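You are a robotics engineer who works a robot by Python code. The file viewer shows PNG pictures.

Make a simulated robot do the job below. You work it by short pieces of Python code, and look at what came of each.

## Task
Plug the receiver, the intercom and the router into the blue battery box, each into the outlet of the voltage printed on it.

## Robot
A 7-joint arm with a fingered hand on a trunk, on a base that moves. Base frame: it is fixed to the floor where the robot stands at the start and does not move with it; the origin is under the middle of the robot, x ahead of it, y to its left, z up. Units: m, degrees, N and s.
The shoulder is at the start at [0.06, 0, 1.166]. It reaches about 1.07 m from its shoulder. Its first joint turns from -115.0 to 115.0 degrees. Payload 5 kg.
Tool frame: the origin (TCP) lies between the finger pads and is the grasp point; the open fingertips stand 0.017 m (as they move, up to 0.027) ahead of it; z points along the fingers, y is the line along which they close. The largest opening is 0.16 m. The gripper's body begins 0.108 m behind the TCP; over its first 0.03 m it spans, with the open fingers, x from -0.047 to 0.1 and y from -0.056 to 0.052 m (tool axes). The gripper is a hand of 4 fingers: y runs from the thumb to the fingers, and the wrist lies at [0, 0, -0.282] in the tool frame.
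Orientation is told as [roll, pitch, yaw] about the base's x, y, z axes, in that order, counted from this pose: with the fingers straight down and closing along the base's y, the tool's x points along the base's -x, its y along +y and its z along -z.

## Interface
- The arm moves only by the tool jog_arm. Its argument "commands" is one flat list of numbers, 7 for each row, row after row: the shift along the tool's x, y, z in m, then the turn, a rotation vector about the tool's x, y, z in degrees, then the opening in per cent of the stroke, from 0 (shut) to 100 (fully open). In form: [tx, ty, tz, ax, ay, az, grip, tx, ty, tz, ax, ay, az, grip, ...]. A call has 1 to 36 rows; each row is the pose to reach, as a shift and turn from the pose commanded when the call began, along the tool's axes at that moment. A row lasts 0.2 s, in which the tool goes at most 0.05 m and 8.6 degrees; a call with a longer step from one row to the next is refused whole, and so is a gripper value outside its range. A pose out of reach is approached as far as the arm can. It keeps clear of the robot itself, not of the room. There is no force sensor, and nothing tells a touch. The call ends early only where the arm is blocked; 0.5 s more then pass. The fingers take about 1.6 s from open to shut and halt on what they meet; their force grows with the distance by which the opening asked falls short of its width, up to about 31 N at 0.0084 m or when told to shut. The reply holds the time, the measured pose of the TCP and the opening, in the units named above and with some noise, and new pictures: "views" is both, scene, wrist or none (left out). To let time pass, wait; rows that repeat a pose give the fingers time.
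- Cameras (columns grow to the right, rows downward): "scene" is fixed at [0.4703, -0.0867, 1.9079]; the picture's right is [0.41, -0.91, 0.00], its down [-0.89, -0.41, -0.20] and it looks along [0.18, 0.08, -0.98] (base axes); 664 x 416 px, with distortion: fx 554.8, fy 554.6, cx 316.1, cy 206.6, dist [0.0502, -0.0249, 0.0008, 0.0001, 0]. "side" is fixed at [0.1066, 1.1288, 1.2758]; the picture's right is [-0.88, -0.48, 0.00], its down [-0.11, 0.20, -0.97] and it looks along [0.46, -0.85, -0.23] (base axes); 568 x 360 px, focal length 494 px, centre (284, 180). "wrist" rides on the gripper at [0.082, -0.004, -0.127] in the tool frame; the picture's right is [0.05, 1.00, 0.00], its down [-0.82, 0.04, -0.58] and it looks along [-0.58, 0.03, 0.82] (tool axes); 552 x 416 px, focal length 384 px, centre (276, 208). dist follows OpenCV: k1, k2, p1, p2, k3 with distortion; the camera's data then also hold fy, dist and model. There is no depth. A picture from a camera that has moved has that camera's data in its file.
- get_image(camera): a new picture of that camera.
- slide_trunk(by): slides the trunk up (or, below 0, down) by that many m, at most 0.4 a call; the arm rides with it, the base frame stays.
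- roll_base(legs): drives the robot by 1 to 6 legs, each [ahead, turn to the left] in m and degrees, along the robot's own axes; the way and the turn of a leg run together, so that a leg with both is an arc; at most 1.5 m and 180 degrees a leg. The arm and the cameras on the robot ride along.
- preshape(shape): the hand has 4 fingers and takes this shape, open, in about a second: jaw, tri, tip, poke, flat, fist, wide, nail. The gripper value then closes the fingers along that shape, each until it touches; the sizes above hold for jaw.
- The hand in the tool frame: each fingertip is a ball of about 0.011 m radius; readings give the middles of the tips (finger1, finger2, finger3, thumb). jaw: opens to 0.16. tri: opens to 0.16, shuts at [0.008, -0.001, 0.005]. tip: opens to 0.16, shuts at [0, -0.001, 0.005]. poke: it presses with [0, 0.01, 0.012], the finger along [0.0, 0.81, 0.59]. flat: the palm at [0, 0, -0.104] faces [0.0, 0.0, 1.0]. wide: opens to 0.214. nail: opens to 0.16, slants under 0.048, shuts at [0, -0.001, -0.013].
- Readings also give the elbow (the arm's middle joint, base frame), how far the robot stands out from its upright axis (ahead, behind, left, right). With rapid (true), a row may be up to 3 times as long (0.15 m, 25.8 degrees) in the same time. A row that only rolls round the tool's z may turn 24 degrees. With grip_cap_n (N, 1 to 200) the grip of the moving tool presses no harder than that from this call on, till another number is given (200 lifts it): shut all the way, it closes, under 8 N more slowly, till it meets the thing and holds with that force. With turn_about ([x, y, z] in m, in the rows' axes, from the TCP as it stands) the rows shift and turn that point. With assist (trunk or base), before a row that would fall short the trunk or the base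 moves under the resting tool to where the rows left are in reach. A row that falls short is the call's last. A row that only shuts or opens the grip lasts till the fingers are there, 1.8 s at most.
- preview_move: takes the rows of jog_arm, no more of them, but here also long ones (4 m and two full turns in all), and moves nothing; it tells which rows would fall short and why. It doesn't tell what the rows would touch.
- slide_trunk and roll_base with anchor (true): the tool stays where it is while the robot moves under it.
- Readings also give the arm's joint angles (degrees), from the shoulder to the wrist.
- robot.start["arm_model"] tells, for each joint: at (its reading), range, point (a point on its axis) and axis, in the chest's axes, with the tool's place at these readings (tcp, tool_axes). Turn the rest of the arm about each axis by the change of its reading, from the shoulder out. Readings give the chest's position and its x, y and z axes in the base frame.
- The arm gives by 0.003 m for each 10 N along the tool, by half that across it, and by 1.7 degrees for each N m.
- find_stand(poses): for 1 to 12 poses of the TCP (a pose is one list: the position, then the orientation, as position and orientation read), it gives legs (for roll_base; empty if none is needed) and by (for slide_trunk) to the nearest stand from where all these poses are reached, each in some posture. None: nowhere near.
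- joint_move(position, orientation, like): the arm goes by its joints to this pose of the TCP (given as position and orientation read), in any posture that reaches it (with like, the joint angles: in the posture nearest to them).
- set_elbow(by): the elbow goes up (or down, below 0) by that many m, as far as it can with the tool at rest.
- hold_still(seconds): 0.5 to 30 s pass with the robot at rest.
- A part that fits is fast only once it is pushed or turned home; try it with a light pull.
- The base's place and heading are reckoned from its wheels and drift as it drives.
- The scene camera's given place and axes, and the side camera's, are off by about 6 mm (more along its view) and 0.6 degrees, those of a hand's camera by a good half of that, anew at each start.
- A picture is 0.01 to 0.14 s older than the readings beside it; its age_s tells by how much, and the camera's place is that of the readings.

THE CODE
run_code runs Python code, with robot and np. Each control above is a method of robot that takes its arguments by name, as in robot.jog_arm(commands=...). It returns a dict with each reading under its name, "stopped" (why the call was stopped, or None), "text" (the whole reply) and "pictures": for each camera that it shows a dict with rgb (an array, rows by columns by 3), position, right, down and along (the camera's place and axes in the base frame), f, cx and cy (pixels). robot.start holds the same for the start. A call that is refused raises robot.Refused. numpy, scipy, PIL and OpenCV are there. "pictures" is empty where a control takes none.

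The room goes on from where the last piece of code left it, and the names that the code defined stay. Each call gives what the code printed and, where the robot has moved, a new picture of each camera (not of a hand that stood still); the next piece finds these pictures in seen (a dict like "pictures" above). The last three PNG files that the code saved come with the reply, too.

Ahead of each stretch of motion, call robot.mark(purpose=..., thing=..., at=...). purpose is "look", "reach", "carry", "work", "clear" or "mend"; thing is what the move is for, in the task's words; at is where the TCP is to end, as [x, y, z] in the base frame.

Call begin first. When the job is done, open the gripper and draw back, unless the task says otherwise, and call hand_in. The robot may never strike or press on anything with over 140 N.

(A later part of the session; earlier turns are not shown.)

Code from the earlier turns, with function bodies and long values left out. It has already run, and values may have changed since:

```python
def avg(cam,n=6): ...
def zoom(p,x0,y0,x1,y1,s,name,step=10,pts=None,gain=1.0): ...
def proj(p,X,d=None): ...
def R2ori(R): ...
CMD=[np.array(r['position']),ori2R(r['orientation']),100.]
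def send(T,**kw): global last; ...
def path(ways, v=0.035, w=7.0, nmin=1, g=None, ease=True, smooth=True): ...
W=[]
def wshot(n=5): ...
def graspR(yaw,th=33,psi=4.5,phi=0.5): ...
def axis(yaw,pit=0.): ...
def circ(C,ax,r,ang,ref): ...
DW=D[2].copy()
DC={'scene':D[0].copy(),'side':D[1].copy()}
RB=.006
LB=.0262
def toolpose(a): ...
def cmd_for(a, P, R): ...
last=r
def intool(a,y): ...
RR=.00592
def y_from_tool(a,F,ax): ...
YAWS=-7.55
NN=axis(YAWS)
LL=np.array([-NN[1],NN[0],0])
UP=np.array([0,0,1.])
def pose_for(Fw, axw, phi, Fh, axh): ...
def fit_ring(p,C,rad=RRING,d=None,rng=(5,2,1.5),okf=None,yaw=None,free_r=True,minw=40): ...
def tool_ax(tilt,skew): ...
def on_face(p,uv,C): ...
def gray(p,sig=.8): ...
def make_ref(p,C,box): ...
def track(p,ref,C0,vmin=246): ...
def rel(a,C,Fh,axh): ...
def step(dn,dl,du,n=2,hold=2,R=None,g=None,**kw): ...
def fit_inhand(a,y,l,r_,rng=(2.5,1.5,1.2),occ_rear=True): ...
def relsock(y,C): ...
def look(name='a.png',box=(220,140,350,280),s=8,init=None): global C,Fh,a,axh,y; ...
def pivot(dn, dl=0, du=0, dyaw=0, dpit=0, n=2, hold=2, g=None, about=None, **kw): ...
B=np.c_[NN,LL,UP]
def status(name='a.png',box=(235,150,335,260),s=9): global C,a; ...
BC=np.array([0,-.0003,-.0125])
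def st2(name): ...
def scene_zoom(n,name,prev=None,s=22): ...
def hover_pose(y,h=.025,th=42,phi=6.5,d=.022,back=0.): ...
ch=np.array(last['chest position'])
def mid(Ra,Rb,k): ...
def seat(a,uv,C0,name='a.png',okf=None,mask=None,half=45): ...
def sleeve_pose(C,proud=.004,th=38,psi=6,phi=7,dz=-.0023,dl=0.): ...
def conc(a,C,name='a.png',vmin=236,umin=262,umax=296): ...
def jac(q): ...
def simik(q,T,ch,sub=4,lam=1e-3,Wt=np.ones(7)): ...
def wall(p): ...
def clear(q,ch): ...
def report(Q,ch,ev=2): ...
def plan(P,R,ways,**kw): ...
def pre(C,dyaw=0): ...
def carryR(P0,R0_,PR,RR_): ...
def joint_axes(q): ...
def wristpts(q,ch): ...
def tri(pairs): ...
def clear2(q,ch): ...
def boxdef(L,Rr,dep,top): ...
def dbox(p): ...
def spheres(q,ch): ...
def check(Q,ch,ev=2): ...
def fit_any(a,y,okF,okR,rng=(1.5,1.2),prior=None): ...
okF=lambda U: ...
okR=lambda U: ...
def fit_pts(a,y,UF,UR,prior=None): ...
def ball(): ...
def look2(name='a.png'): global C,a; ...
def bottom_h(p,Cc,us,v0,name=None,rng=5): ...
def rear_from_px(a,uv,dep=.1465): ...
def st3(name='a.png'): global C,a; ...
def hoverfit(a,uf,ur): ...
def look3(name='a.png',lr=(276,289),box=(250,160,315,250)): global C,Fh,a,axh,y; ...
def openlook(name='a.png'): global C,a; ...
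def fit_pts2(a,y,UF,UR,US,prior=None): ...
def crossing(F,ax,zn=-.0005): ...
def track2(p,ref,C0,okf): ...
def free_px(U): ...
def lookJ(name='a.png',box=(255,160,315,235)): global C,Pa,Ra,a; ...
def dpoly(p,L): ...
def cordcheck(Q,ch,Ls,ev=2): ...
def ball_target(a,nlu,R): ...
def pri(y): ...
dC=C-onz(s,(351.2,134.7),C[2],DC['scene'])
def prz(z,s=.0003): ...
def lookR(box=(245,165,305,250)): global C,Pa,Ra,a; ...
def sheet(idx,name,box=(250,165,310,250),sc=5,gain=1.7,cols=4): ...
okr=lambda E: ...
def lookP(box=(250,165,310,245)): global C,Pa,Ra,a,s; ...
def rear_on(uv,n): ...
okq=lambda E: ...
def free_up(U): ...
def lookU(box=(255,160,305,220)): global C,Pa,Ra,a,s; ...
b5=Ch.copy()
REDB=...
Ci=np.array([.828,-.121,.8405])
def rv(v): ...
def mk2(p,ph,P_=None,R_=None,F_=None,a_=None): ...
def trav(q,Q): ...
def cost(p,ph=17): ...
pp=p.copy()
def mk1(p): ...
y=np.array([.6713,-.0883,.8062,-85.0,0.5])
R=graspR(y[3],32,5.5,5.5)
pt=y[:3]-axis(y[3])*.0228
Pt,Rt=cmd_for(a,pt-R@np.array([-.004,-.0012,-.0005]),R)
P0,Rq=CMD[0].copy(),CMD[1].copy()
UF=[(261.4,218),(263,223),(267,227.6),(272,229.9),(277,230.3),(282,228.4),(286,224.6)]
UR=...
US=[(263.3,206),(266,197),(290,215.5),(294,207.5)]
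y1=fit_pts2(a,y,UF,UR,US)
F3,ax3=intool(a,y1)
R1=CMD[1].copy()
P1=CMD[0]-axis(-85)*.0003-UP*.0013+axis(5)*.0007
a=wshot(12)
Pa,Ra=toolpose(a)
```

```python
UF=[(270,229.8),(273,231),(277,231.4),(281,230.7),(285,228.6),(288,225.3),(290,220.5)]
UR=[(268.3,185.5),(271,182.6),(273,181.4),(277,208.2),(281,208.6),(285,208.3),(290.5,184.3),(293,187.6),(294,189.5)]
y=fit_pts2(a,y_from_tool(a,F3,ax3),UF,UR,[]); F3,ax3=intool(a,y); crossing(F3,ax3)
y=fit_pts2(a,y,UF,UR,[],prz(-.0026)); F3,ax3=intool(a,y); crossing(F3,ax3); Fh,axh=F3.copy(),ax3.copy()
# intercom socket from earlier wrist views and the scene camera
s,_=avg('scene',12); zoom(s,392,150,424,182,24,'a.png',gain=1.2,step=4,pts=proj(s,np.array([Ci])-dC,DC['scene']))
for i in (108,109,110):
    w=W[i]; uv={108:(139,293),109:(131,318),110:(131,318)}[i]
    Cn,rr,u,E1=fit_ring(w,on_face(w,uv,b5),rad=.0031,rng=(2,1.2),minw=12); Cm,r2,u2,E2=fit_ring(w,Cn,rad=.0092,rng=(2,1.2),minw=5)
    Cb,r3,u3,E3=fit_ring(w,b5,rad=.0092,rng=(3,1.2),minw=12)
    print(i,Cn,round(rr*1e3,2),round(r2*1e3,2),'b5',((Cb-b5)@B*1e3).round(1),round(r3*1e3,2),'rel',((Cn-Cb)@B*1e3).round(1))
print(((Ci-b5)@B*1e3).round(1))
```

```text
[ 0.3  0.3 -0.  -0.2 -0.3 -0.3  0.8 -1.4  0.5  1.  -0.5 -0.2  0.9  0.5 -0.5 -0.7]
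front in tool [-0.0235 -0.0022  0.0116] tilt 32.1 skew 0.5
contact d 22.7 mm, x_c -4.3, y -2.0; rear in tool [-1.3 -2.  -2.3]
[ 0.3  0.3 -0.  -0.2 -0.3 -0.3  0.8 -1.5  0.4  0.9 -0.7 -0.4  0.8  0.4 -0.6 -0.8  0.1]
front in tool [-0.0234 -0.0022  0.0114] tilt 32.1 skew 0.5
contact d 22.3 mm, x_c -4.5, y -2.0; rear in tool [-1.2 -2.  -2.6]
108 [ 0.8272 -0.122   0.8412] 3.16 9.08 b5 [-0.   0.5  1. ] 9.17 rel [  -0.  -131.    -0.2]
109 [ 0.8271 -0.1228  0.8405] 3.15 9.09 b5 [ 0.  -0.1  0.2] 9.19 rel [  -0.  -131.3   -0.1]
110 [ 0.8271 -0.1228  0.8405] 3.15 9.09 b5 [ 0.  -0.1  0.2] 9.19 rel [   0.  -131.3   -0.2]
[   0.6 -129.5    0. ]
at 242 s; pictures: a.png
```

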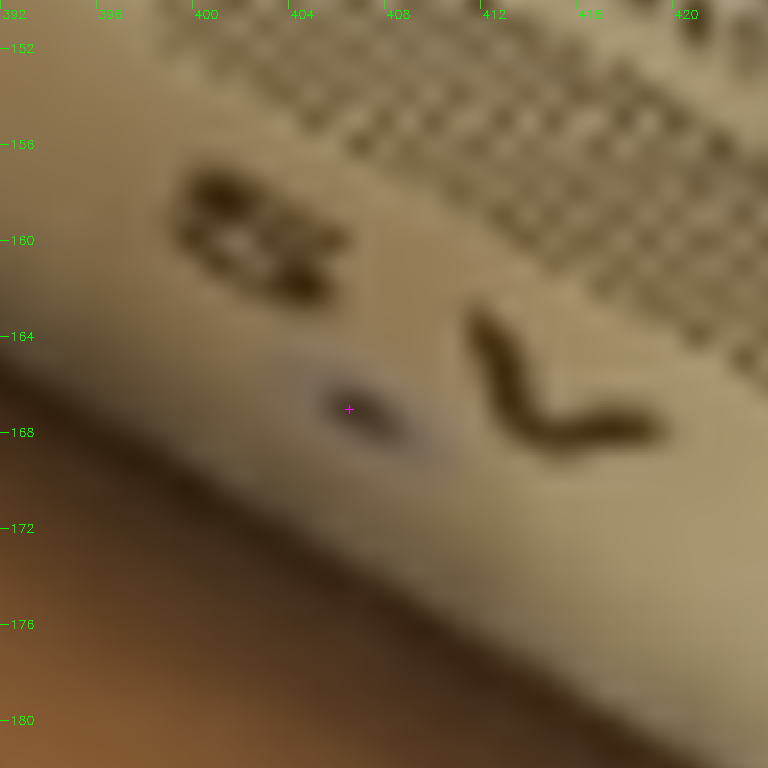

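```python
Ci=np.array([.8276,-.1225,.8405])
Pw,Rw=pose_for(Ci-NN*.021-UP*.006,axis(YAWS+2.5,9),17,Fh,axh); Pc,Rc=Pw+np.array([.0005,.0015,-.0015]),Rw
pq=pp[5:]*.8
T=path([(np.array([.70,-.085,.843]),rv([pq[0],pq[1],0])@mid(CMD[1],Rc,.4)),(Pc-NN*.03+UP*.008+LL*.003,rv([pq[2],pq[3],0])@mid(CMD[1],Rc,.85)),(Pc,Rc)],v=.018,w=6); T+=[T[-1]]*2
Q=simik(last['joint angles'],T,ch,sub=2); check(Q,ch,2); cordcheck(Q,ch,[REDB],3)
ok=all(min(dbox(p_)[0]-r_ for p_,r_ in spheres(q,ch).values())>.01 for q in Q); print(ok)
if ok:
    send(T,grip_cap_n=14)
    a=wshot(12); Pa,Ra=toolpose(a)
    zoom(a,240,160,330,280,8,'a.png',gain=1.4,step=10,pts=proj(a,np.array([Ci]),DW))
```

```text
0 [-38.  60. -40.  99.  -5.  28.  -4.] box 0.032 f3 itc wall 0.278 thumb2 table 0.011 f1c
2 [-38.  57. -40. 106.  -5.  12.  -5.] box 0.031 f3 bat wall 0.257 thumb table 0.028 f1c
4 [-35.  54. -38. 111.  -6.  -3.  -7.] box 0.032 f3 bat wall 0.235 thumb table 0.037 thumb2
6 [-30.  53. -36. 114.  -8. -18.  -8.] box 0.037 f3 bat wall 0.216 thumb table 0.035 thumb2
8 [-24.  54. -34. 114. -13. -31. -10.] box 0.039 f3c bat wall 0.198 thumb table 0.032 thumb2
10 [-17.  56. -33. 112. -19. -42. -11.] box 0.039 f3c bat wall 0.183 wr2 table 0.027 thumb2
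12 [-10.  58. -31. 106. -31. -48.  -8.] box 0.035 f3c bat wall 0.144 wr2 table 0.023 thumb2
14 [ -5.  60. -30.  97. -48. -50.   1.] box 0.024 f3c bat wall 0.122 wr2 table 0.017 thumb2
16 [ -5.  60. -30.  97. -48. -50.   1.] box 0.024 f3c bat wall 0.122 wr2 table 0.017 thumb2
0 ['0.001 f1']
3 ['0.005 f1c']
6 ['0.011 f1c']
9 ['0.011 f1c']
12 ['0.010 f1c']
15 ['0.010 f1c']
16 ['0.010 f1c']
True
t 245.7 pos [0.7832, -0.1144, 0.8291] ori [21.9, -39.5, -16.4] w 0.0013 stopped None
 tips [[0.0307, 0.0939, 0.0046], [0.0002, 0.0098, -0.0113], [-0.0303, 0.0926, 0.0044], [-0.0001, -0.0169, -0.0134]]
 q [-4.6, 59.4, -28.9, 97.0, -48.7, -48.8, 0.6] elbow [0.4112, 0.0082, 1.3327] chest [0.0006, 0.0002, 1.1658]
at 246 s; pictures: scene, wrist, side, a.png
```

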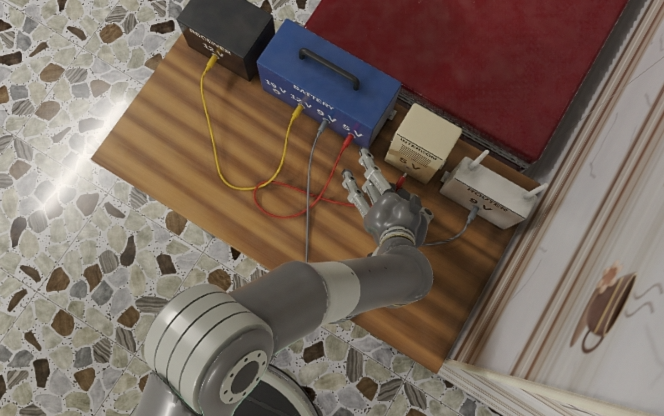

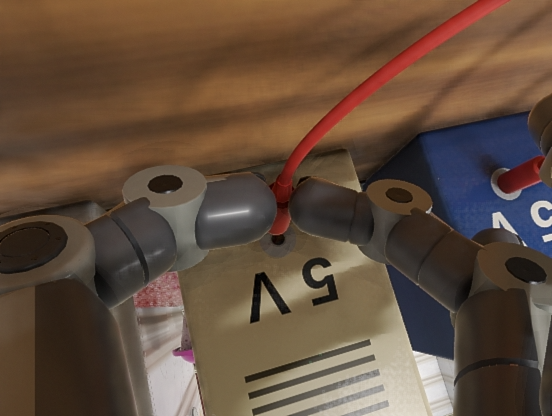

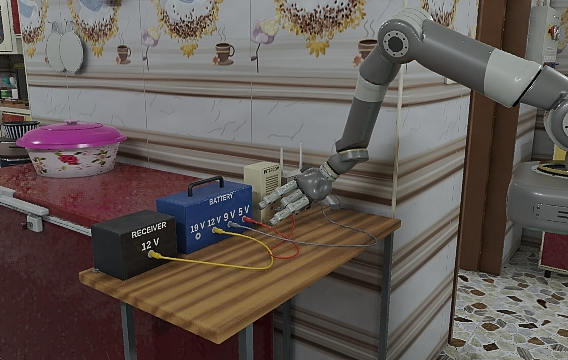

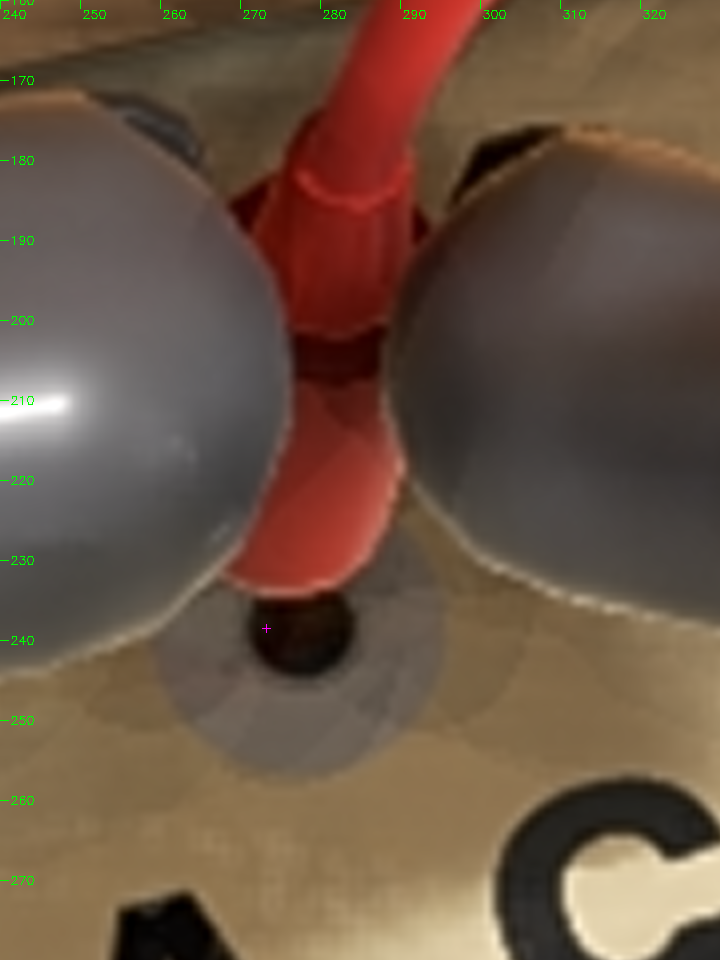

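```python
a=wshot(16); Pa,Ra=toolpose(a)
Chh,rh,u,E2=fit_ring(a,on_face(a,(277.6,238.3),Ci),rad=.0031,rng=(1.5,1.2,1),minw=12,okf=lambda E:E[:,1]>236); print('hole',Chh,rh,u,len(E2))
Cr,rr,u,E1=fit_ring(a,Chh,rng=(1.5,1.2),minw=5,okf=lambda E:E[:,1]>236); print('ring',Cr,rr,u,len(E1))
G=np.asarray(a['rgb'],float)
for u in (278,281,285): print(u,[int(G[v,u,0]) for v in range(203,212)])
for u in (270,273,277,281,285): print(u,[int(G[v,u,0]) for v in range(229,238)],[int(G[v,u,0]-G[v,u,1]) for v in range(229,238)])
UF=[(269,232.3),(272,233.9),(276,234.6),(280,234.1),(284,232),(287,228.3),(289.6,222)]
UR=[(268.8,186),(271,183.6),(273.5,181.8),(278,207.7),(282,208.1),(286,207.6),(292,185.4),(293.7,188.5)]
y=fit_pts2(a,y_from_tool(a,Fh,axh),UF,UR,[],prz(-.0025)); F3,ax3=intool(a,y); crossing(F3,ax3); relsock(y,Chh); ax=axis(*y[3:])
AN=np.radians(np.arange(0,360,15.))
zoom(a,250,165,310,262,10,'a.png',gain=1.7,step=5,pts=np.vstack([E1,E2,proj(a,circ(y[:3],ax,RR,AN,UP),DW),proj(a,circ(y[:3]-ax*LB,ax,RR,AN,UP),DW)]))
s,_=avg('scene',20); pts=proj(s,np.array([Chh,y[:3],y[:3]+ax*.0067,y[:3]-ax*LB])-dC,DC['scene']); pts+=np.array([407.2,167.3])-pts[0]
zoom(s,388,158,418,188,28,'c.png',gain=1.5,step=2,pts=pts); print(((Pa+Ra@a['tips'][2]-Chh)@B*1e3).round(1))
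```

```text
hole [ 0.8279 -0.1204  0.8408] 0.0032916890775352573 [277.5644 237.9291] 27
ring [ 0.8279 -0.1206  0.8408] 0.009168113858220568 [277.2151 238.1517] 20
278 [33, 33, 33, 34, 34, 55, 59, 60, 62]
281 [37, 34, 34, 37, 34, 40, 51, 54, 56]
285 [30, 31, 31, 32, 36, 55, 58, 59, 62]
270 [87, 77, 78, 83, 101, 68, 59, 58, 58] [33, 43, 47, 45, 34, 20, 11, 7, 6]
273 [94, 94, 93, 91, 93, 117, 48, 17, 19] [61, 61, 61, 58, 51, 37, 22, 12, 8]
277 [104, 105, 107, 106, 107, 118, 50, 23, 24] [69, 70, 70, 70, 64, 49, 31, 18, 13]
281 [117, 119, 118, 119, 128, 55, 25, 24, 21] [77, 77, 76, 69, 54, 33, 17, 11, 9]
285 [129, 127, 82, 61, 57, 53, 57, 53, 54] [61, 51, 36, 21, 12, 8, 7, 7, 8]
[-0.5  0.4  0.6  0.6 -0.3 -1.8  1.4 -1.6 -0.4  0.9 -0.7 -0.5 -0.   0.4 -1.8  0.5]
front in tool [-0.0243 -0.0024  0.0102] tilt 28.6 skew 1.7
contact d 22.3 mm, x_c -4.7, y -1.8; rear in tool [-1.3 -1.7 -2.4]
plug front [-19.8  -2.3  -4.4] pin ball [-13.4  -2.3  -3. ] rear [-45.4  -2.4  -9.8] yaw,pitch 0.1 11.9
[-27.7  86.   30.8]
at 246 s; pictures: a.png, c.png
```

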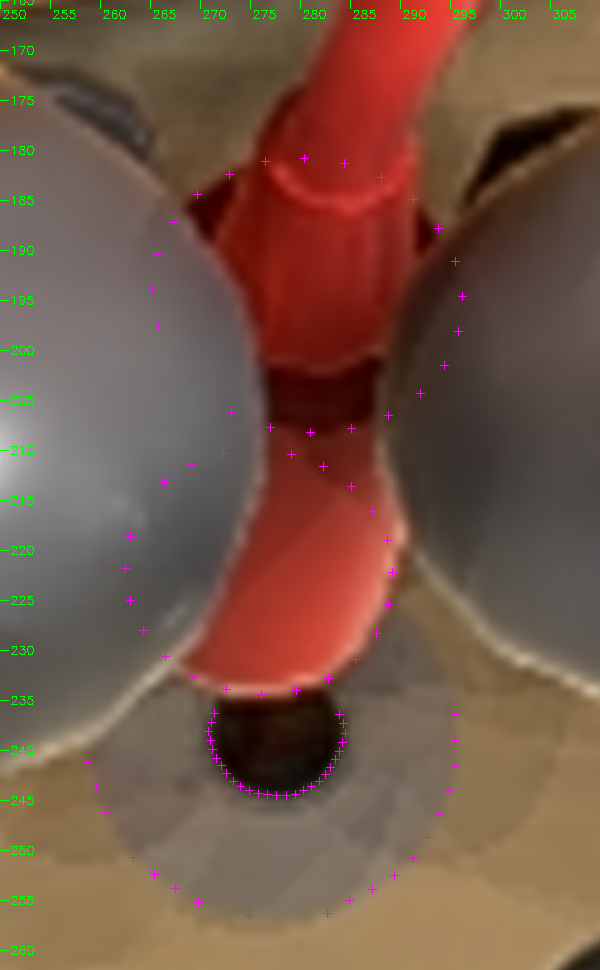

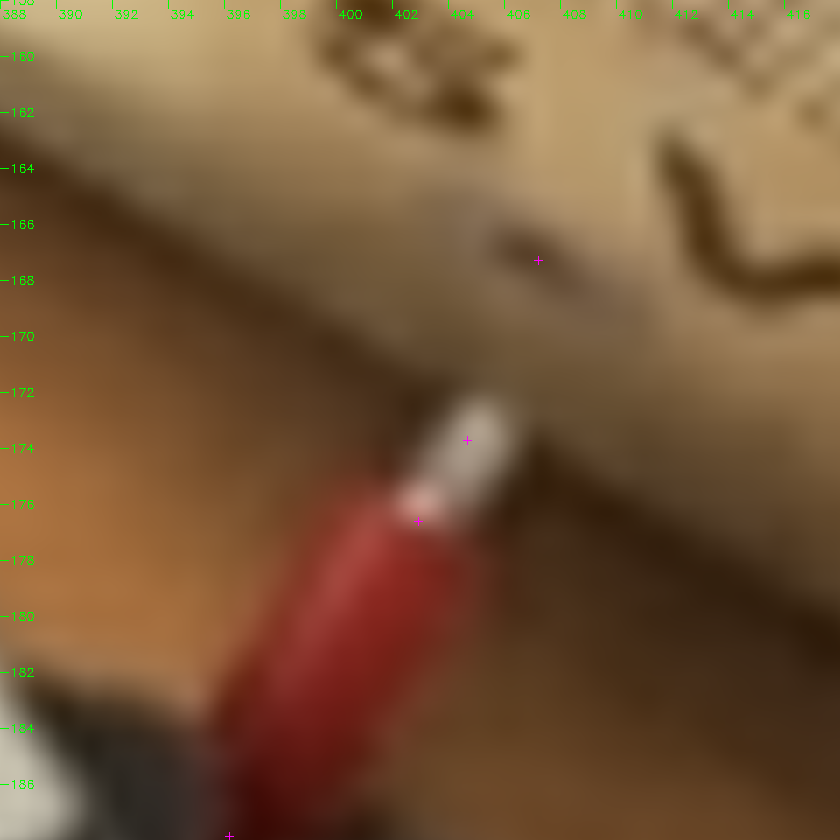

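```python
Fh,axh=F3.copy(),ax3.copy(); C=Chh.copy(); Ci0=C.copy(); REF=make_ref(a,C,(225,246,365,375))
def lookI(box=(250,165,310,255)):
    global a,C,Pa,Ra
    a=wshot(10); Pa,Ra=toolpose(a); C,e,n=track2(a,REF,C,lambda U:free_px(U)&(U[:,1]>243))
    print('track',((C-Ci0)@B*1e3).round(1),round(e,1),proj(a,C,DW).round(1),'pads',((Pa+Ra@BC-C)@B*1e3).round(1),'lag',((CMD[0]-Pa)@B*1e3).round(1))
    F,ax=rel(a,C,Fh,axh); AN=np.radians(np.arange(0,360,15.))
    zoom(a,*box,11,'a.png',gain=1.7,step=5,pts=np.vstack([proj(a,circ(C,NN,.0092,AN,UP),DW),proj(a,circ(F,ax,RR,AN,UP),DW),proj(a,circ(F-ax*LB,ax,RR,AN,UP),DW)]))
    return (F+ax*.0067-C)@B*1e3
Pc,Rc=ball_target(a,(-4.8,-.2,-.3),Ra)
robot.mark(purpose='work',thing="plug the red lead into the intercom's 5 V socket",at=[float(v) for v in Pc+NN*.012+UP*.005])
P0=CMD[0].copy(); d=Pc-P0; dn=(d@NN)*NN
send([(P0+dn*k+(d-dn)*kk,CMD[1],0) for k,kk in((.25,.5),(.65,1),(1,1),(1,1),(1,1))],grip_cap_n=15)
b=lookI()
```

```text
t 247.1 pos [0.792, -0.111, 0.831] ori [21.9, -39.4, -16.6] w 0.0017 stopped None
 tips [[0.03, 0.0942, 0.0055], [0.0002, 0.0098, -0.0113], [-0.0301, 0.0939, 0.0046], [-0.0001, -0.0169, -0.0134]]
 q [-4.6, 59.6, -28.8, 95.6, -50.0, -47.9, 2.1] elbow [0.4111, 0.0077, 1.3316] chest [0.0007, -0.0001, 1.1658]
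track [ 0.  -0.5 -0.6] 23.4 [[272.1 229.5]] pads [-44.4  -0.7   0.3] lag [-1.   0.6 -2. ]
front [-11.1   0.7  -1.1] pin ball [-4.77  0.69  0.25] yaw,pitch [ 0. 12.] finger3 [-19.  90.  35.]
at 247 s; pictures: scene, wrist, side, a.png
```

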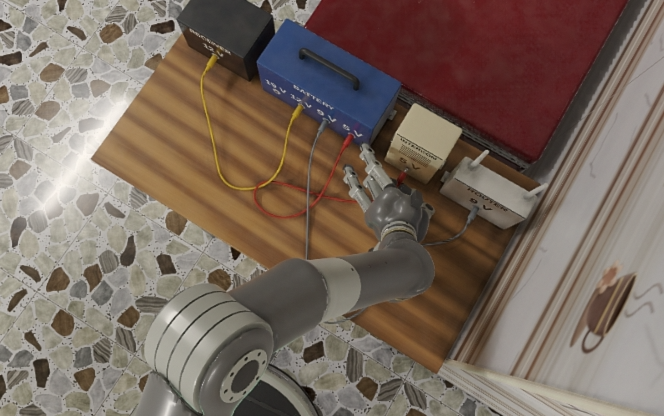

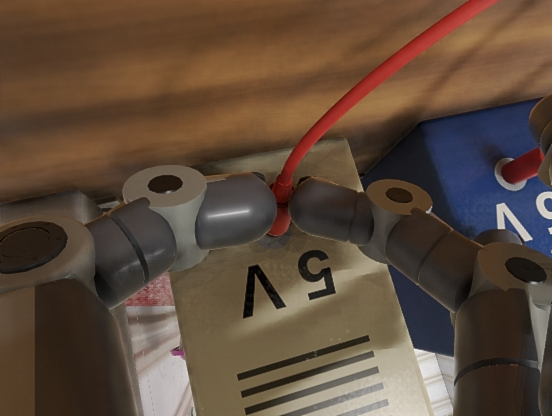

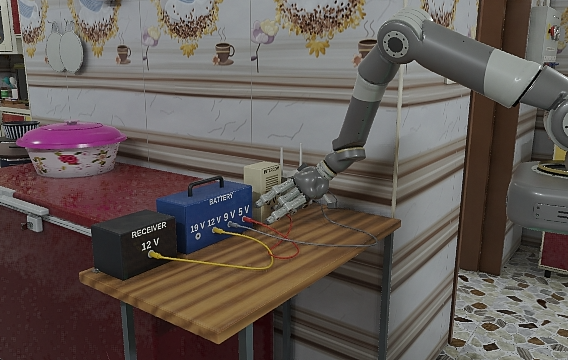

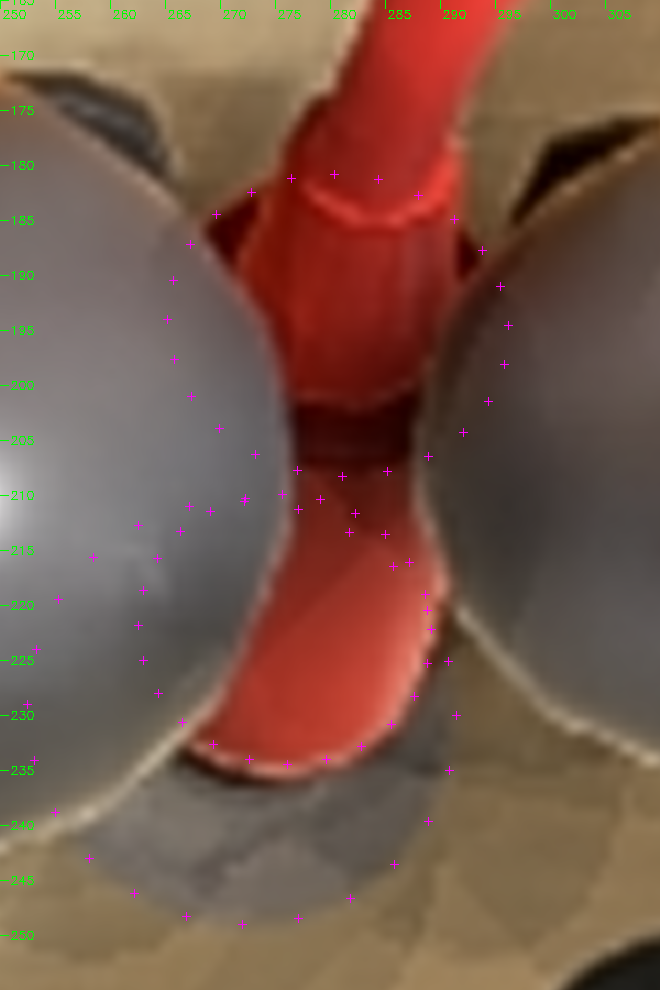

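```python
UF=[(269,233.2),(272,234.7),(276,235.3),(280,234.7),(284,232.6),(287,228.8),(289.5,222.5)]
UR=[(268.7,185.8),(271,183.3),(273.5,181.5),(278,207.4),(282,207.8),(286,207.3),(292,185.1),(293.7,188.2)]
y=fit_pts2(a,y_from_tool(a,Fh,axh),UF,UR,[],prz(-.0024)); Fh,axh=intool(a,y); relsock(y,C)
REF=make_ref(a,C,(220,243,365,375)); b=(y[:3]+axis(*y[3:])*.0067-C)@B*1e3
step(.8,-b[1],-b[2]-.35,n=1,hold=2); b=lookI()
```

```text
[-0.2  0.6  0.6  0.4 -0.3 -1.7  1.6 -1.5 -0.1  1.3 -0.4 -0.1  0.2  0.8 -1.5  0.1]
front in tool [-0.0244 -0.0025  0.0097] tilt 27.6 skew 1.8
plug front [-11.3   0.5  -0.8] pin ball [-5.   0.4  0.7] rear [-36.9   0.7  -6.6] yaw,pitch -0.4 12.9
t 247.9 pos [0.7934, -0.1129, 0.8306] ori [21.9, -39.4, -16.6] w 0.0017 stopped None
 tips [[0.03, 0.0942, 0.0055], [0.0002, 0.0098, -0.0113], [-0.0301, 0.0939, 0.0046], [-0.0001, -0.0169, -0.0134]]
 q [-4.5, 59.8, -28.8, 95.2, -50.1, -47.8, 2.2] elbow [0.4133, 0.0092, 1.3307] chest [0.0006, 0.0, 1.1658]
track [-0.3 -2.1  0.4] 3.9 [[273.8 231.7]] pads [-42.7  -0.9  -1.2] lag [-1.5  2.  -2.6]
front [-9.7  0.3 -2.2] pin ball [-3.39  0.19 -0.74] yaw,pitch [-0.5 13. ] finger3 [-17.  90.  33.]
at 248 s; pictures: scene, wrist, side, a.png
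```

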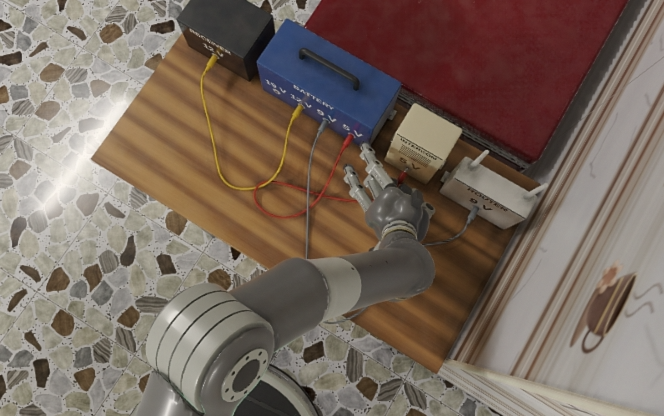

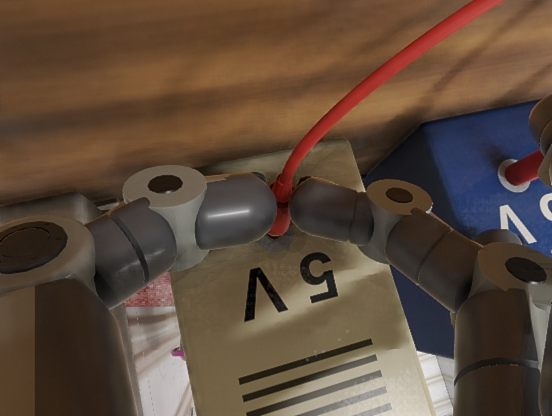

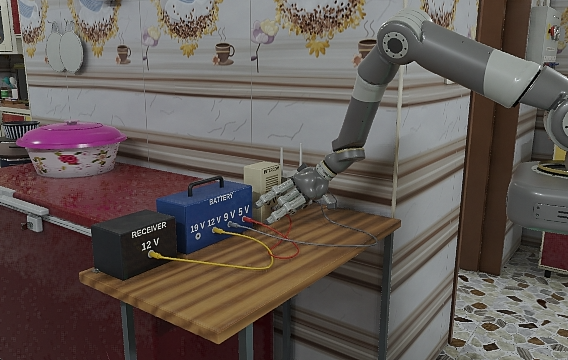

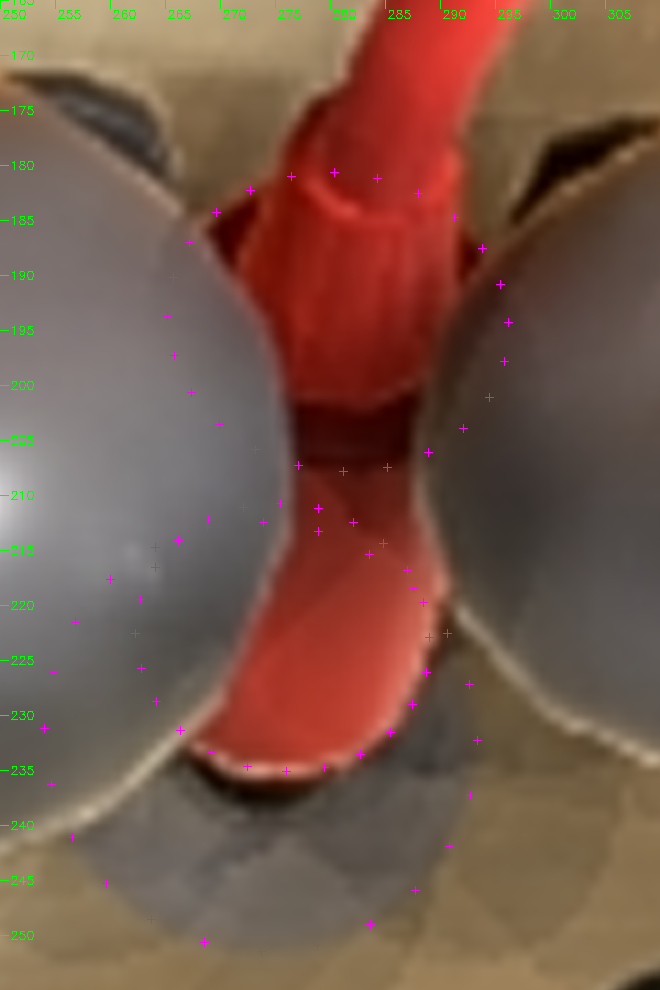

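```python
step(4.4,-.1,.5,n=3,hold=2); b=lookI()
s,_=avg('scene',14); zoom(s,388,158,418,188,28,'c.png',gain=1.5,step=2,pts=pts[:1]);
```

```text
t 249.0 pos [0.7966, -0.1138, 0.8301] ori [21.9, -39.5, -16.3] w 0.0018 stopped None
 tips [[0.03, 0.0942, 0.0055], [0.0002, 0.0098, -0.0113], [-0.0301, 0.0939, 0.0046], [-0.0001, -0.0169, -0.0134]]
 q [-4.4, 60.1, -28.7, 94.6, -50.4, -47.7, 2.5] elbow [0.414, 0.0108, 1.3306] chest [0.0006, 0.0, 1.1657]
track [-1.2 -1.4 -0.7] 3.8 [[275.1 231.6]] pads [-40.6  -1.2  -1.6] lag [ 1.6  1.5 -0.6]
front [-7.6 -0.  -2.6] pin ball [-1.22 -0.07 -1.18] yaw,pitch [-0.4 12.9] finger3 [-15.  90.  32.]
at 249 s; pictures: scene, wrist, side, a.png, c.png
```

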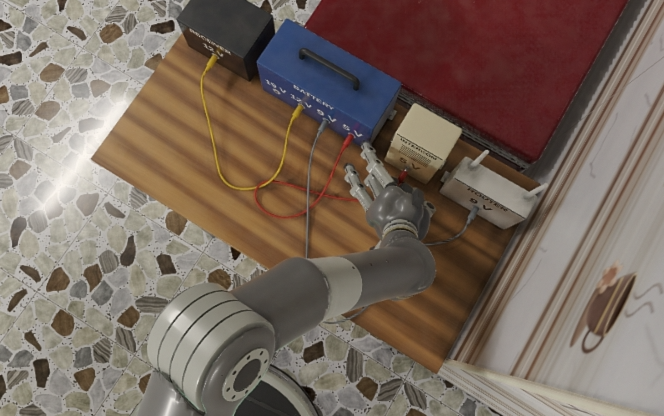

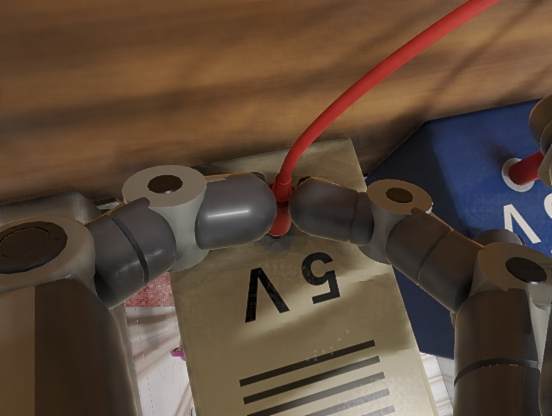

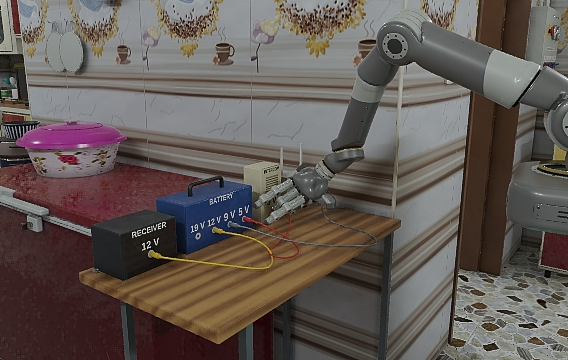

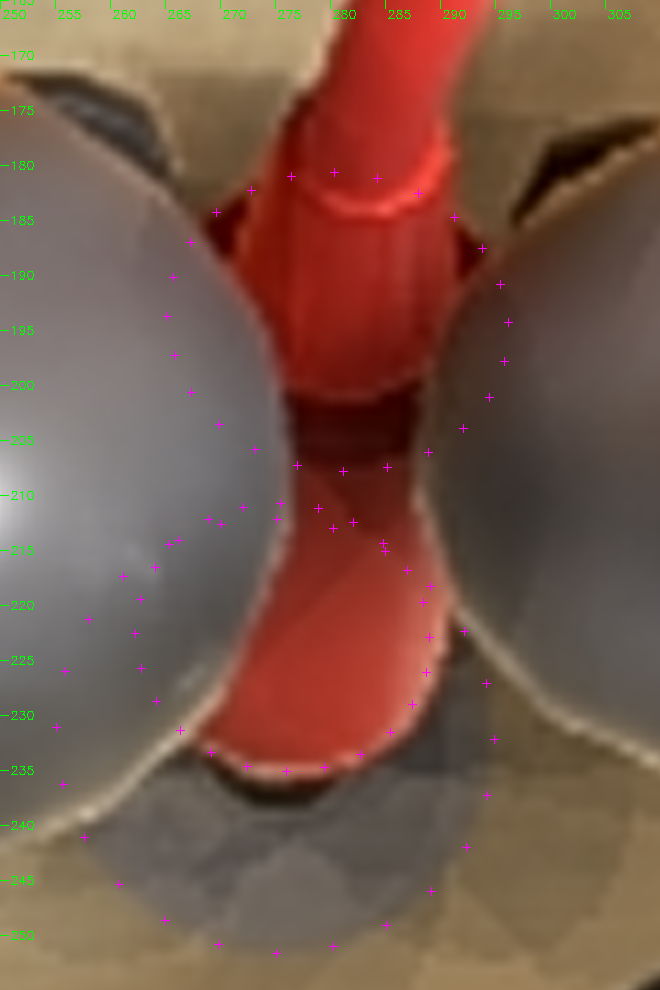

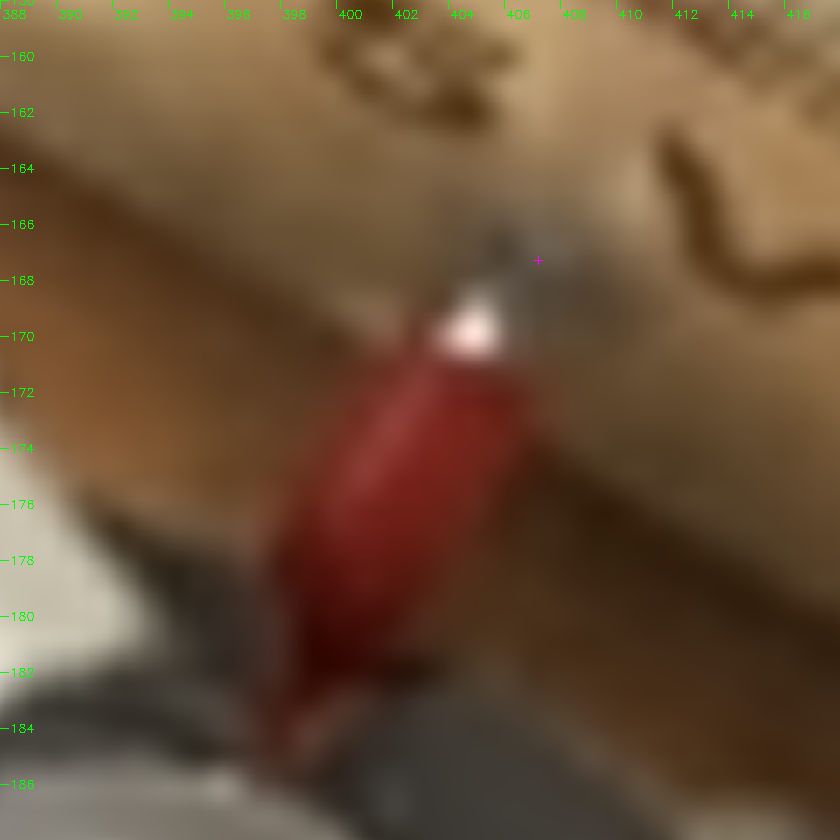

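```python
UF=[(269,233.1),(272,234.8),(276,235.6),(280,235.2),(284,233.4),(287,230.3),(290,224.5)]
UR=[(268.6,185.3),(271,182.8),(277,206.8),(281,207.2),(285,206.8),(292,185.0),(293.7,188.0)]
y=fit_pts2(a,y_from_tool(a,Fh,axh),UF,UR,[],prz(-.0026)); F3,ax3=intool(a,y); crossing(F3,ax3); relsock(y,C); ax=axis(*y[3:])
AN=np.radians(np.arange(0,360,30.))
X=np.vstack([C,y[:3]+ax*.0067,circ(y[:3],ax,RB,AN,UP),circ(y[:3]-ax*LB,ax,RB,AN,UP)]); P_=proj(s,X-dC,DC['scene']); P_+=np.array([407.2,167.3])-P_[0]
s,_=avg('scene',24); zoom(s,392,160,416,186,34,'c.png',gain=2,step=2,pts=P_);
```

```text
[-0.5  0.3  0.5  0.4 -0.2 -1.4  0.9 -1.3  0.  -0.3 -0.5 -0.4  0.5 -1.4  0.5]
front in tool [-0.0243 -0.0022  0.0094] tilt 26.9 skew 1.0
contact d 21.9 mm, x_c -4.8, y -1.9; rear in tool [-0.9 -1.8 -2.5]
plug front [-7.9  0.2 -2.3] pin ball [-1.6  0.2 -0.8] rear [-33.3   0.   -8.6] yaw,pitch 0.2 13.8
at 249 s; pictures: c.png
```

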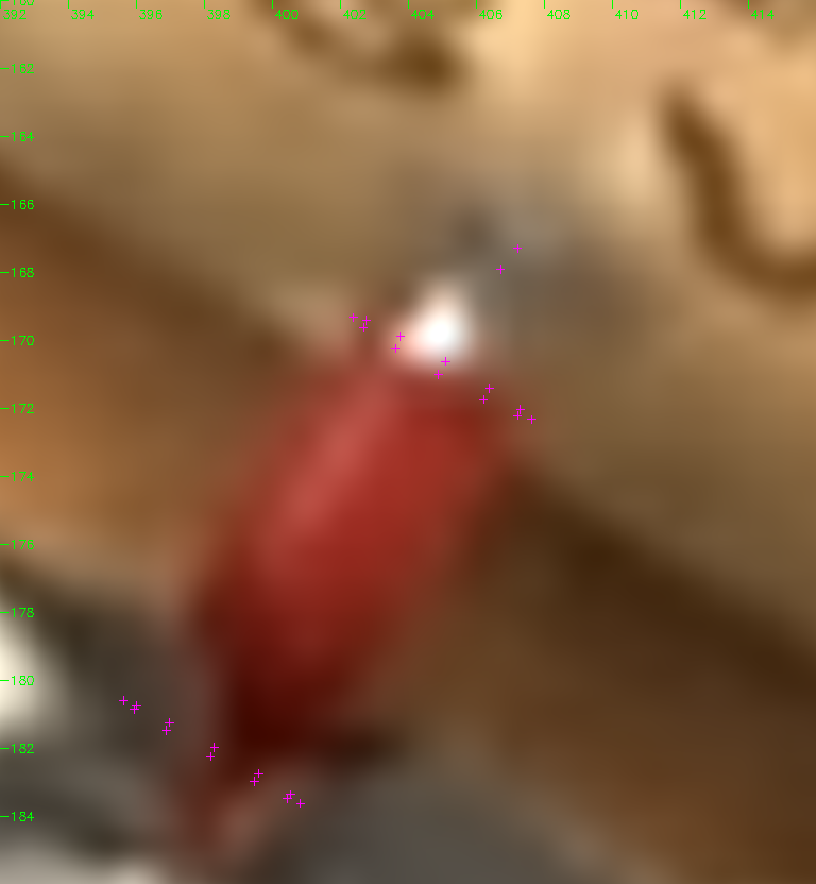

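```python
Fh,axh=F3.copy(),ax3.copy(); dc=(Fh[2]+.0005)/axh[2]; pv=Fh-axh*dc; Lb=dc+.0067
ax56=tool_ax(55,6); F56=pv+ax56*dc
Pw,Rw=pose_for(C-NN*.007,NN,17,F56,ax56); print(R2ori(Rw),'pads',((Pw+Rw@BC-C)@B*1e3).round(1),'finger3',((Pw+Rw@a['tips'][2]-C)@B*1e3).round(1))
v0=axis(*y[3:]); b0=(y[:3]+v0*.0067-C)@B*1e3; print(b0)
T=[]
for k,kk,dn,du in ((0,0,0,.7),(0,.15,0,.8),(.06,.35,0,.8),(.15,.6,0,.8),(.3,.85,.1,.8),(.5,1,.2,.8),(.7,1,.2,.8),(.88,1,.2,.8),(1,1,.2,.8),(1,1,.2,.8),(1,1,.2,.8)):
    v=v0*(1-kk)+NN*kk; v/=np.linalg.norm(v); R=mid(Ra,Rw,k)
    b=np.array([b0[0]+dn,b0[1]*(1-kk),b0[2]+du])
    pw=C+B@b*1e-3-v*Lb
    T.append((*cmd_for(a,pw-R@pv,R),0))
print([((t[0]-CMD[0])@B*1e3).round(1) for t in T]); Q=simik(last['joint angles'],T,ch,sub=2); check(Q,ch,3); cordcheck(Q,ch,[REDB],3)
send(T[:3]+[T[2]]*2); Trest=T[3:]
def lookP(box=(250,165,310,250)):
    global a,C,Pa,Ra,s
    a=wshot(10); Pa,Ra=toolpose(a); C,e,n=track2(a,REF,C,lambda U:free_px(U)&(U[:,1]>238))
    print('track',((C-Ci0)@B*1e3).round(1),round(e,1),proj(a,C,DW).round(1),'pivot',((Pa+Ra@pv-C)@B*1e3).round(1),'pads',((Pa+Ra@BC-C)@B*1e3).round(1),'finger3',((Pa+Ra@a['tips'][2]-C)@B*1e3).round(1),'lag',((CMD[0]-Pa)@B*1e3).round(1))
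    AN=np.radians(np.arange(0,360,15.)); Pp=Pa+Ra@pv; ax=C-Pp; ax/=np.linalg.norm(ax); F=Pp+ax*dc
    zoom(a,*box,11,'a.png',gain=1.8,step=5,pts=np.vstack([proj(a,circ(F,ax,RR,AN,UP),DW),proj(a,circ(F-ax*LB,ax,RR,AN,UP),DW)]))
    s,_=avg('scene',14); zoom(s,392,160,416,186,34,'c.png',gain=2,step=2,pts=P_)
lookP()
```

```text
[ 29.0503 -53.215  -25.2603] pads [-41.5  -0.6   2.9] finger3 [-20.3  87.7  45.5]
[-1.3753  0.1812 -0.7395]
[array([0. , 0. , 0.7]), array([-0.2, -0. ,  1.8]), array([-0.4, -0. ,  3.1]), array([-0.6,  0. ,  4.8]), array([-0.4,  0. ,  6.4]), array([-0.2,  0.1,  7.2]), array([0. , 0.1, 7.1]), array([0.2, 0.2, 7. ]), array([0.4, 0.2, 6.9]), array([0.4, 0.2, 6.9]), array([0.4, 0.2, 6.9])]
0 [ -4.  60. -29.  95. -50. -48.   2.] box 0.010 f3c bat wall 0.125 wr2 table 0.020 thumb2
3 [ -4.  60. -28.  96. -45. -49.  -2.] box 0.012 f3c bat wall 0.123 wr2 table 0.023 thumb2
6 [ -4.  61. -27. 100. -27. -56. -14.] box 0.015 f3c bat wall 0.119 wr2 table 0.022 cam
9 [ -4.  62. -26. 102. -18. -61. -19.] box 0.017 f3c bat wall 0.118 wr2 table 0.010 cam
10 [ -4.  62. -26. 102. -18. -61. -19.] box 0.017 f3c bat wall 0.118 wr2 table 0.010 cam
0 ['0.006 f1c']
3 ['0.007 f1c']
6 ['0.006 f1c']
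9 ['0.004 f1c']
10 ['0.004 f1c']
t 250.1 pos [0.796, -0.1136, 0.833] ori [22.3, -40.4, -16.8] w 0.0015 stopped None
 tips [[0.03, 0.0942, 0.0055], [0.0002, 0.0098, -0.0113], [-0.0301, 0.0939, 0.0046], [-0.0001, -0.0169, -0.0134]]
 q [-4.4, 59.7, -28.6, 95.4, -48.7, -48.1, 1.0] elbow [0.4126, 0.0094, 1.3304] chest [0.0007, -0.0001, 1.1658]
track [ 0.5 -1.1  0.4] 12.5 [[273.7 222.5]] pivot [-29.1  -0.3  -3.8] pads [-40.7  -1.6   2. ] finger3 [-15.8  89.3  36.7] lag [-0.5  1.5 -2.3]
at 250 s; pictures: scene, wrist, side, a.png, c.png
```

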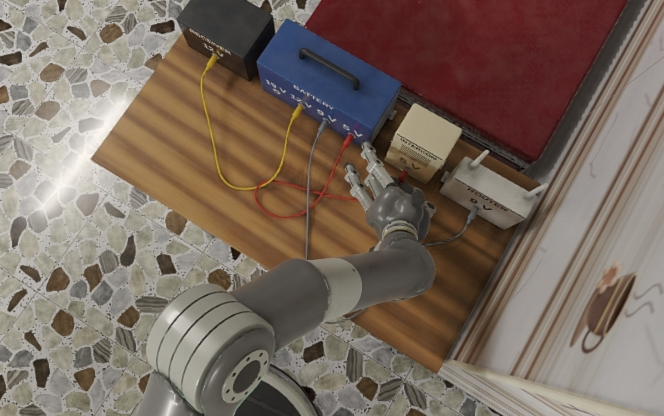

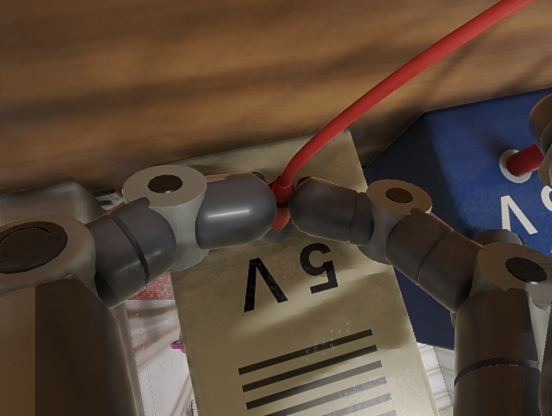

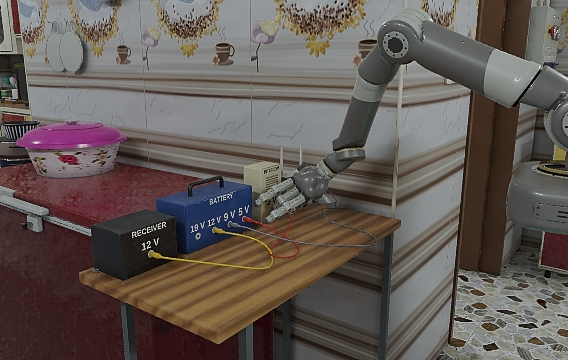

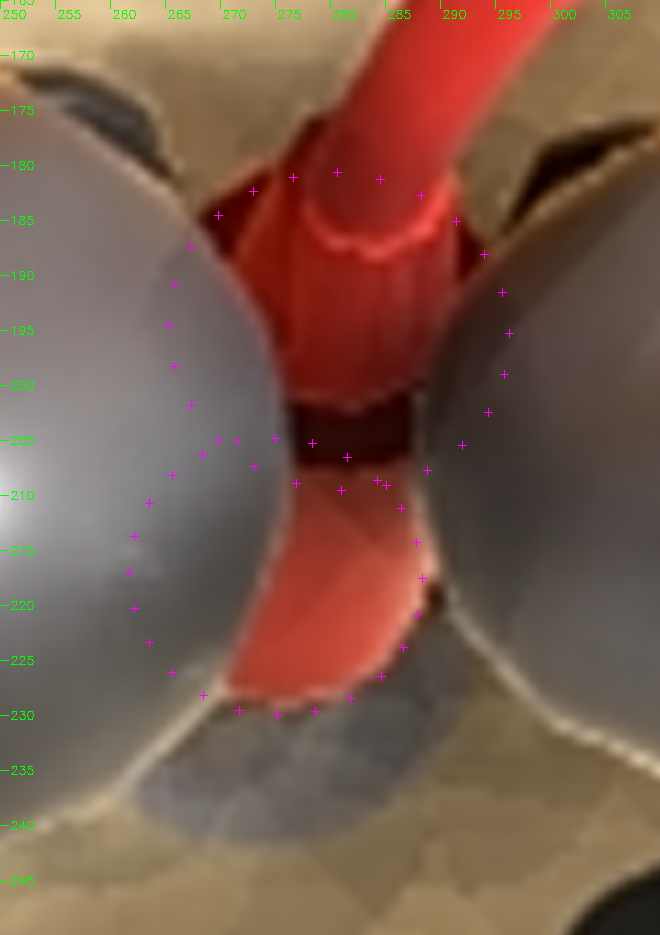

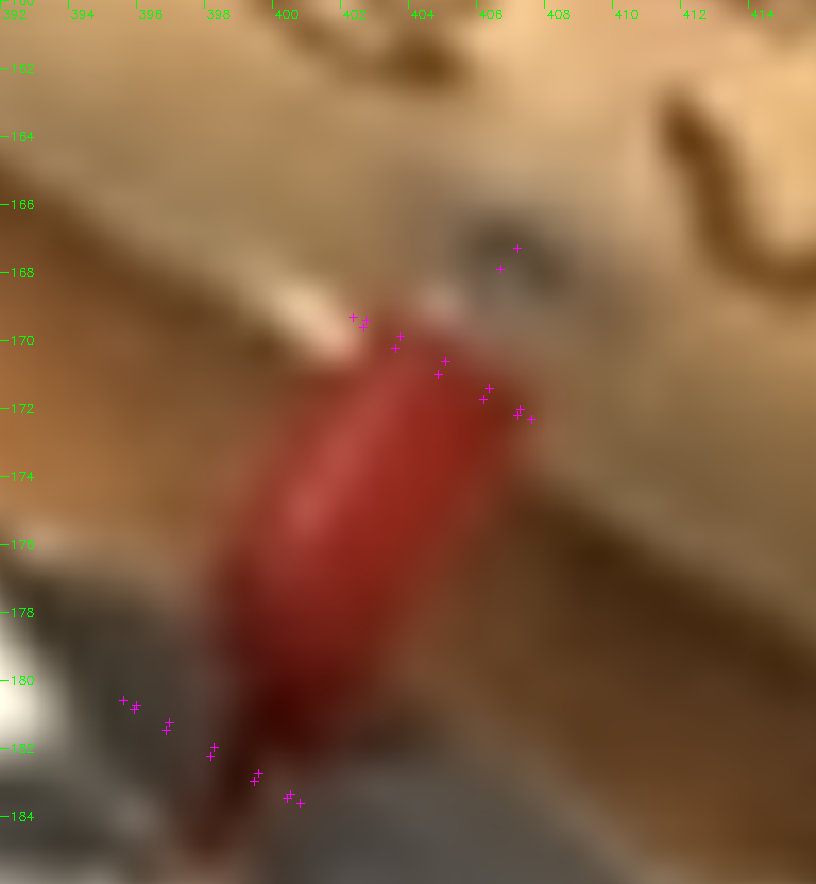

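```python
T=[(P+(NN*.6+UP*.5+LL*.1)*1e-3*min(1,(i+1)/2),R,g) for i,(P,R,g) in enumerate(Trest)]
send(T); lookP(box=(250,160,310,230))
```

```text
t 252.0 pos [0.7965, -0.1134, 0.8385] ori [29.0, -53.4, -25.0] w 0.0016 stopped None
 tips [[0.03, 0.0942, 0.0055], [0.0002, 0.0098, -0.0113], [-0.0301, 0.0939, 0.0046], [0.0004, -0.0173, -0.0138]]
 q [-4.0, 61.9, -25.9, 101.7, -18.8, -60.4, -19.1] elbow [0.4181, 0.0106, 1.3142] chest [0.0006, -0.0001, 1.1657]
track [ 12.3 -10.1   1.1] 31.4 [[251.9 202.6]] pivot [-40.5   8.1   0.7] pads [-53.1   7.4   3.6] finger3 [-32.2  96.1  45.8] lag [-0.5  2.3 -2.5]
at 252 s; pictures: scene, wrist, side, a.png, c.png
```

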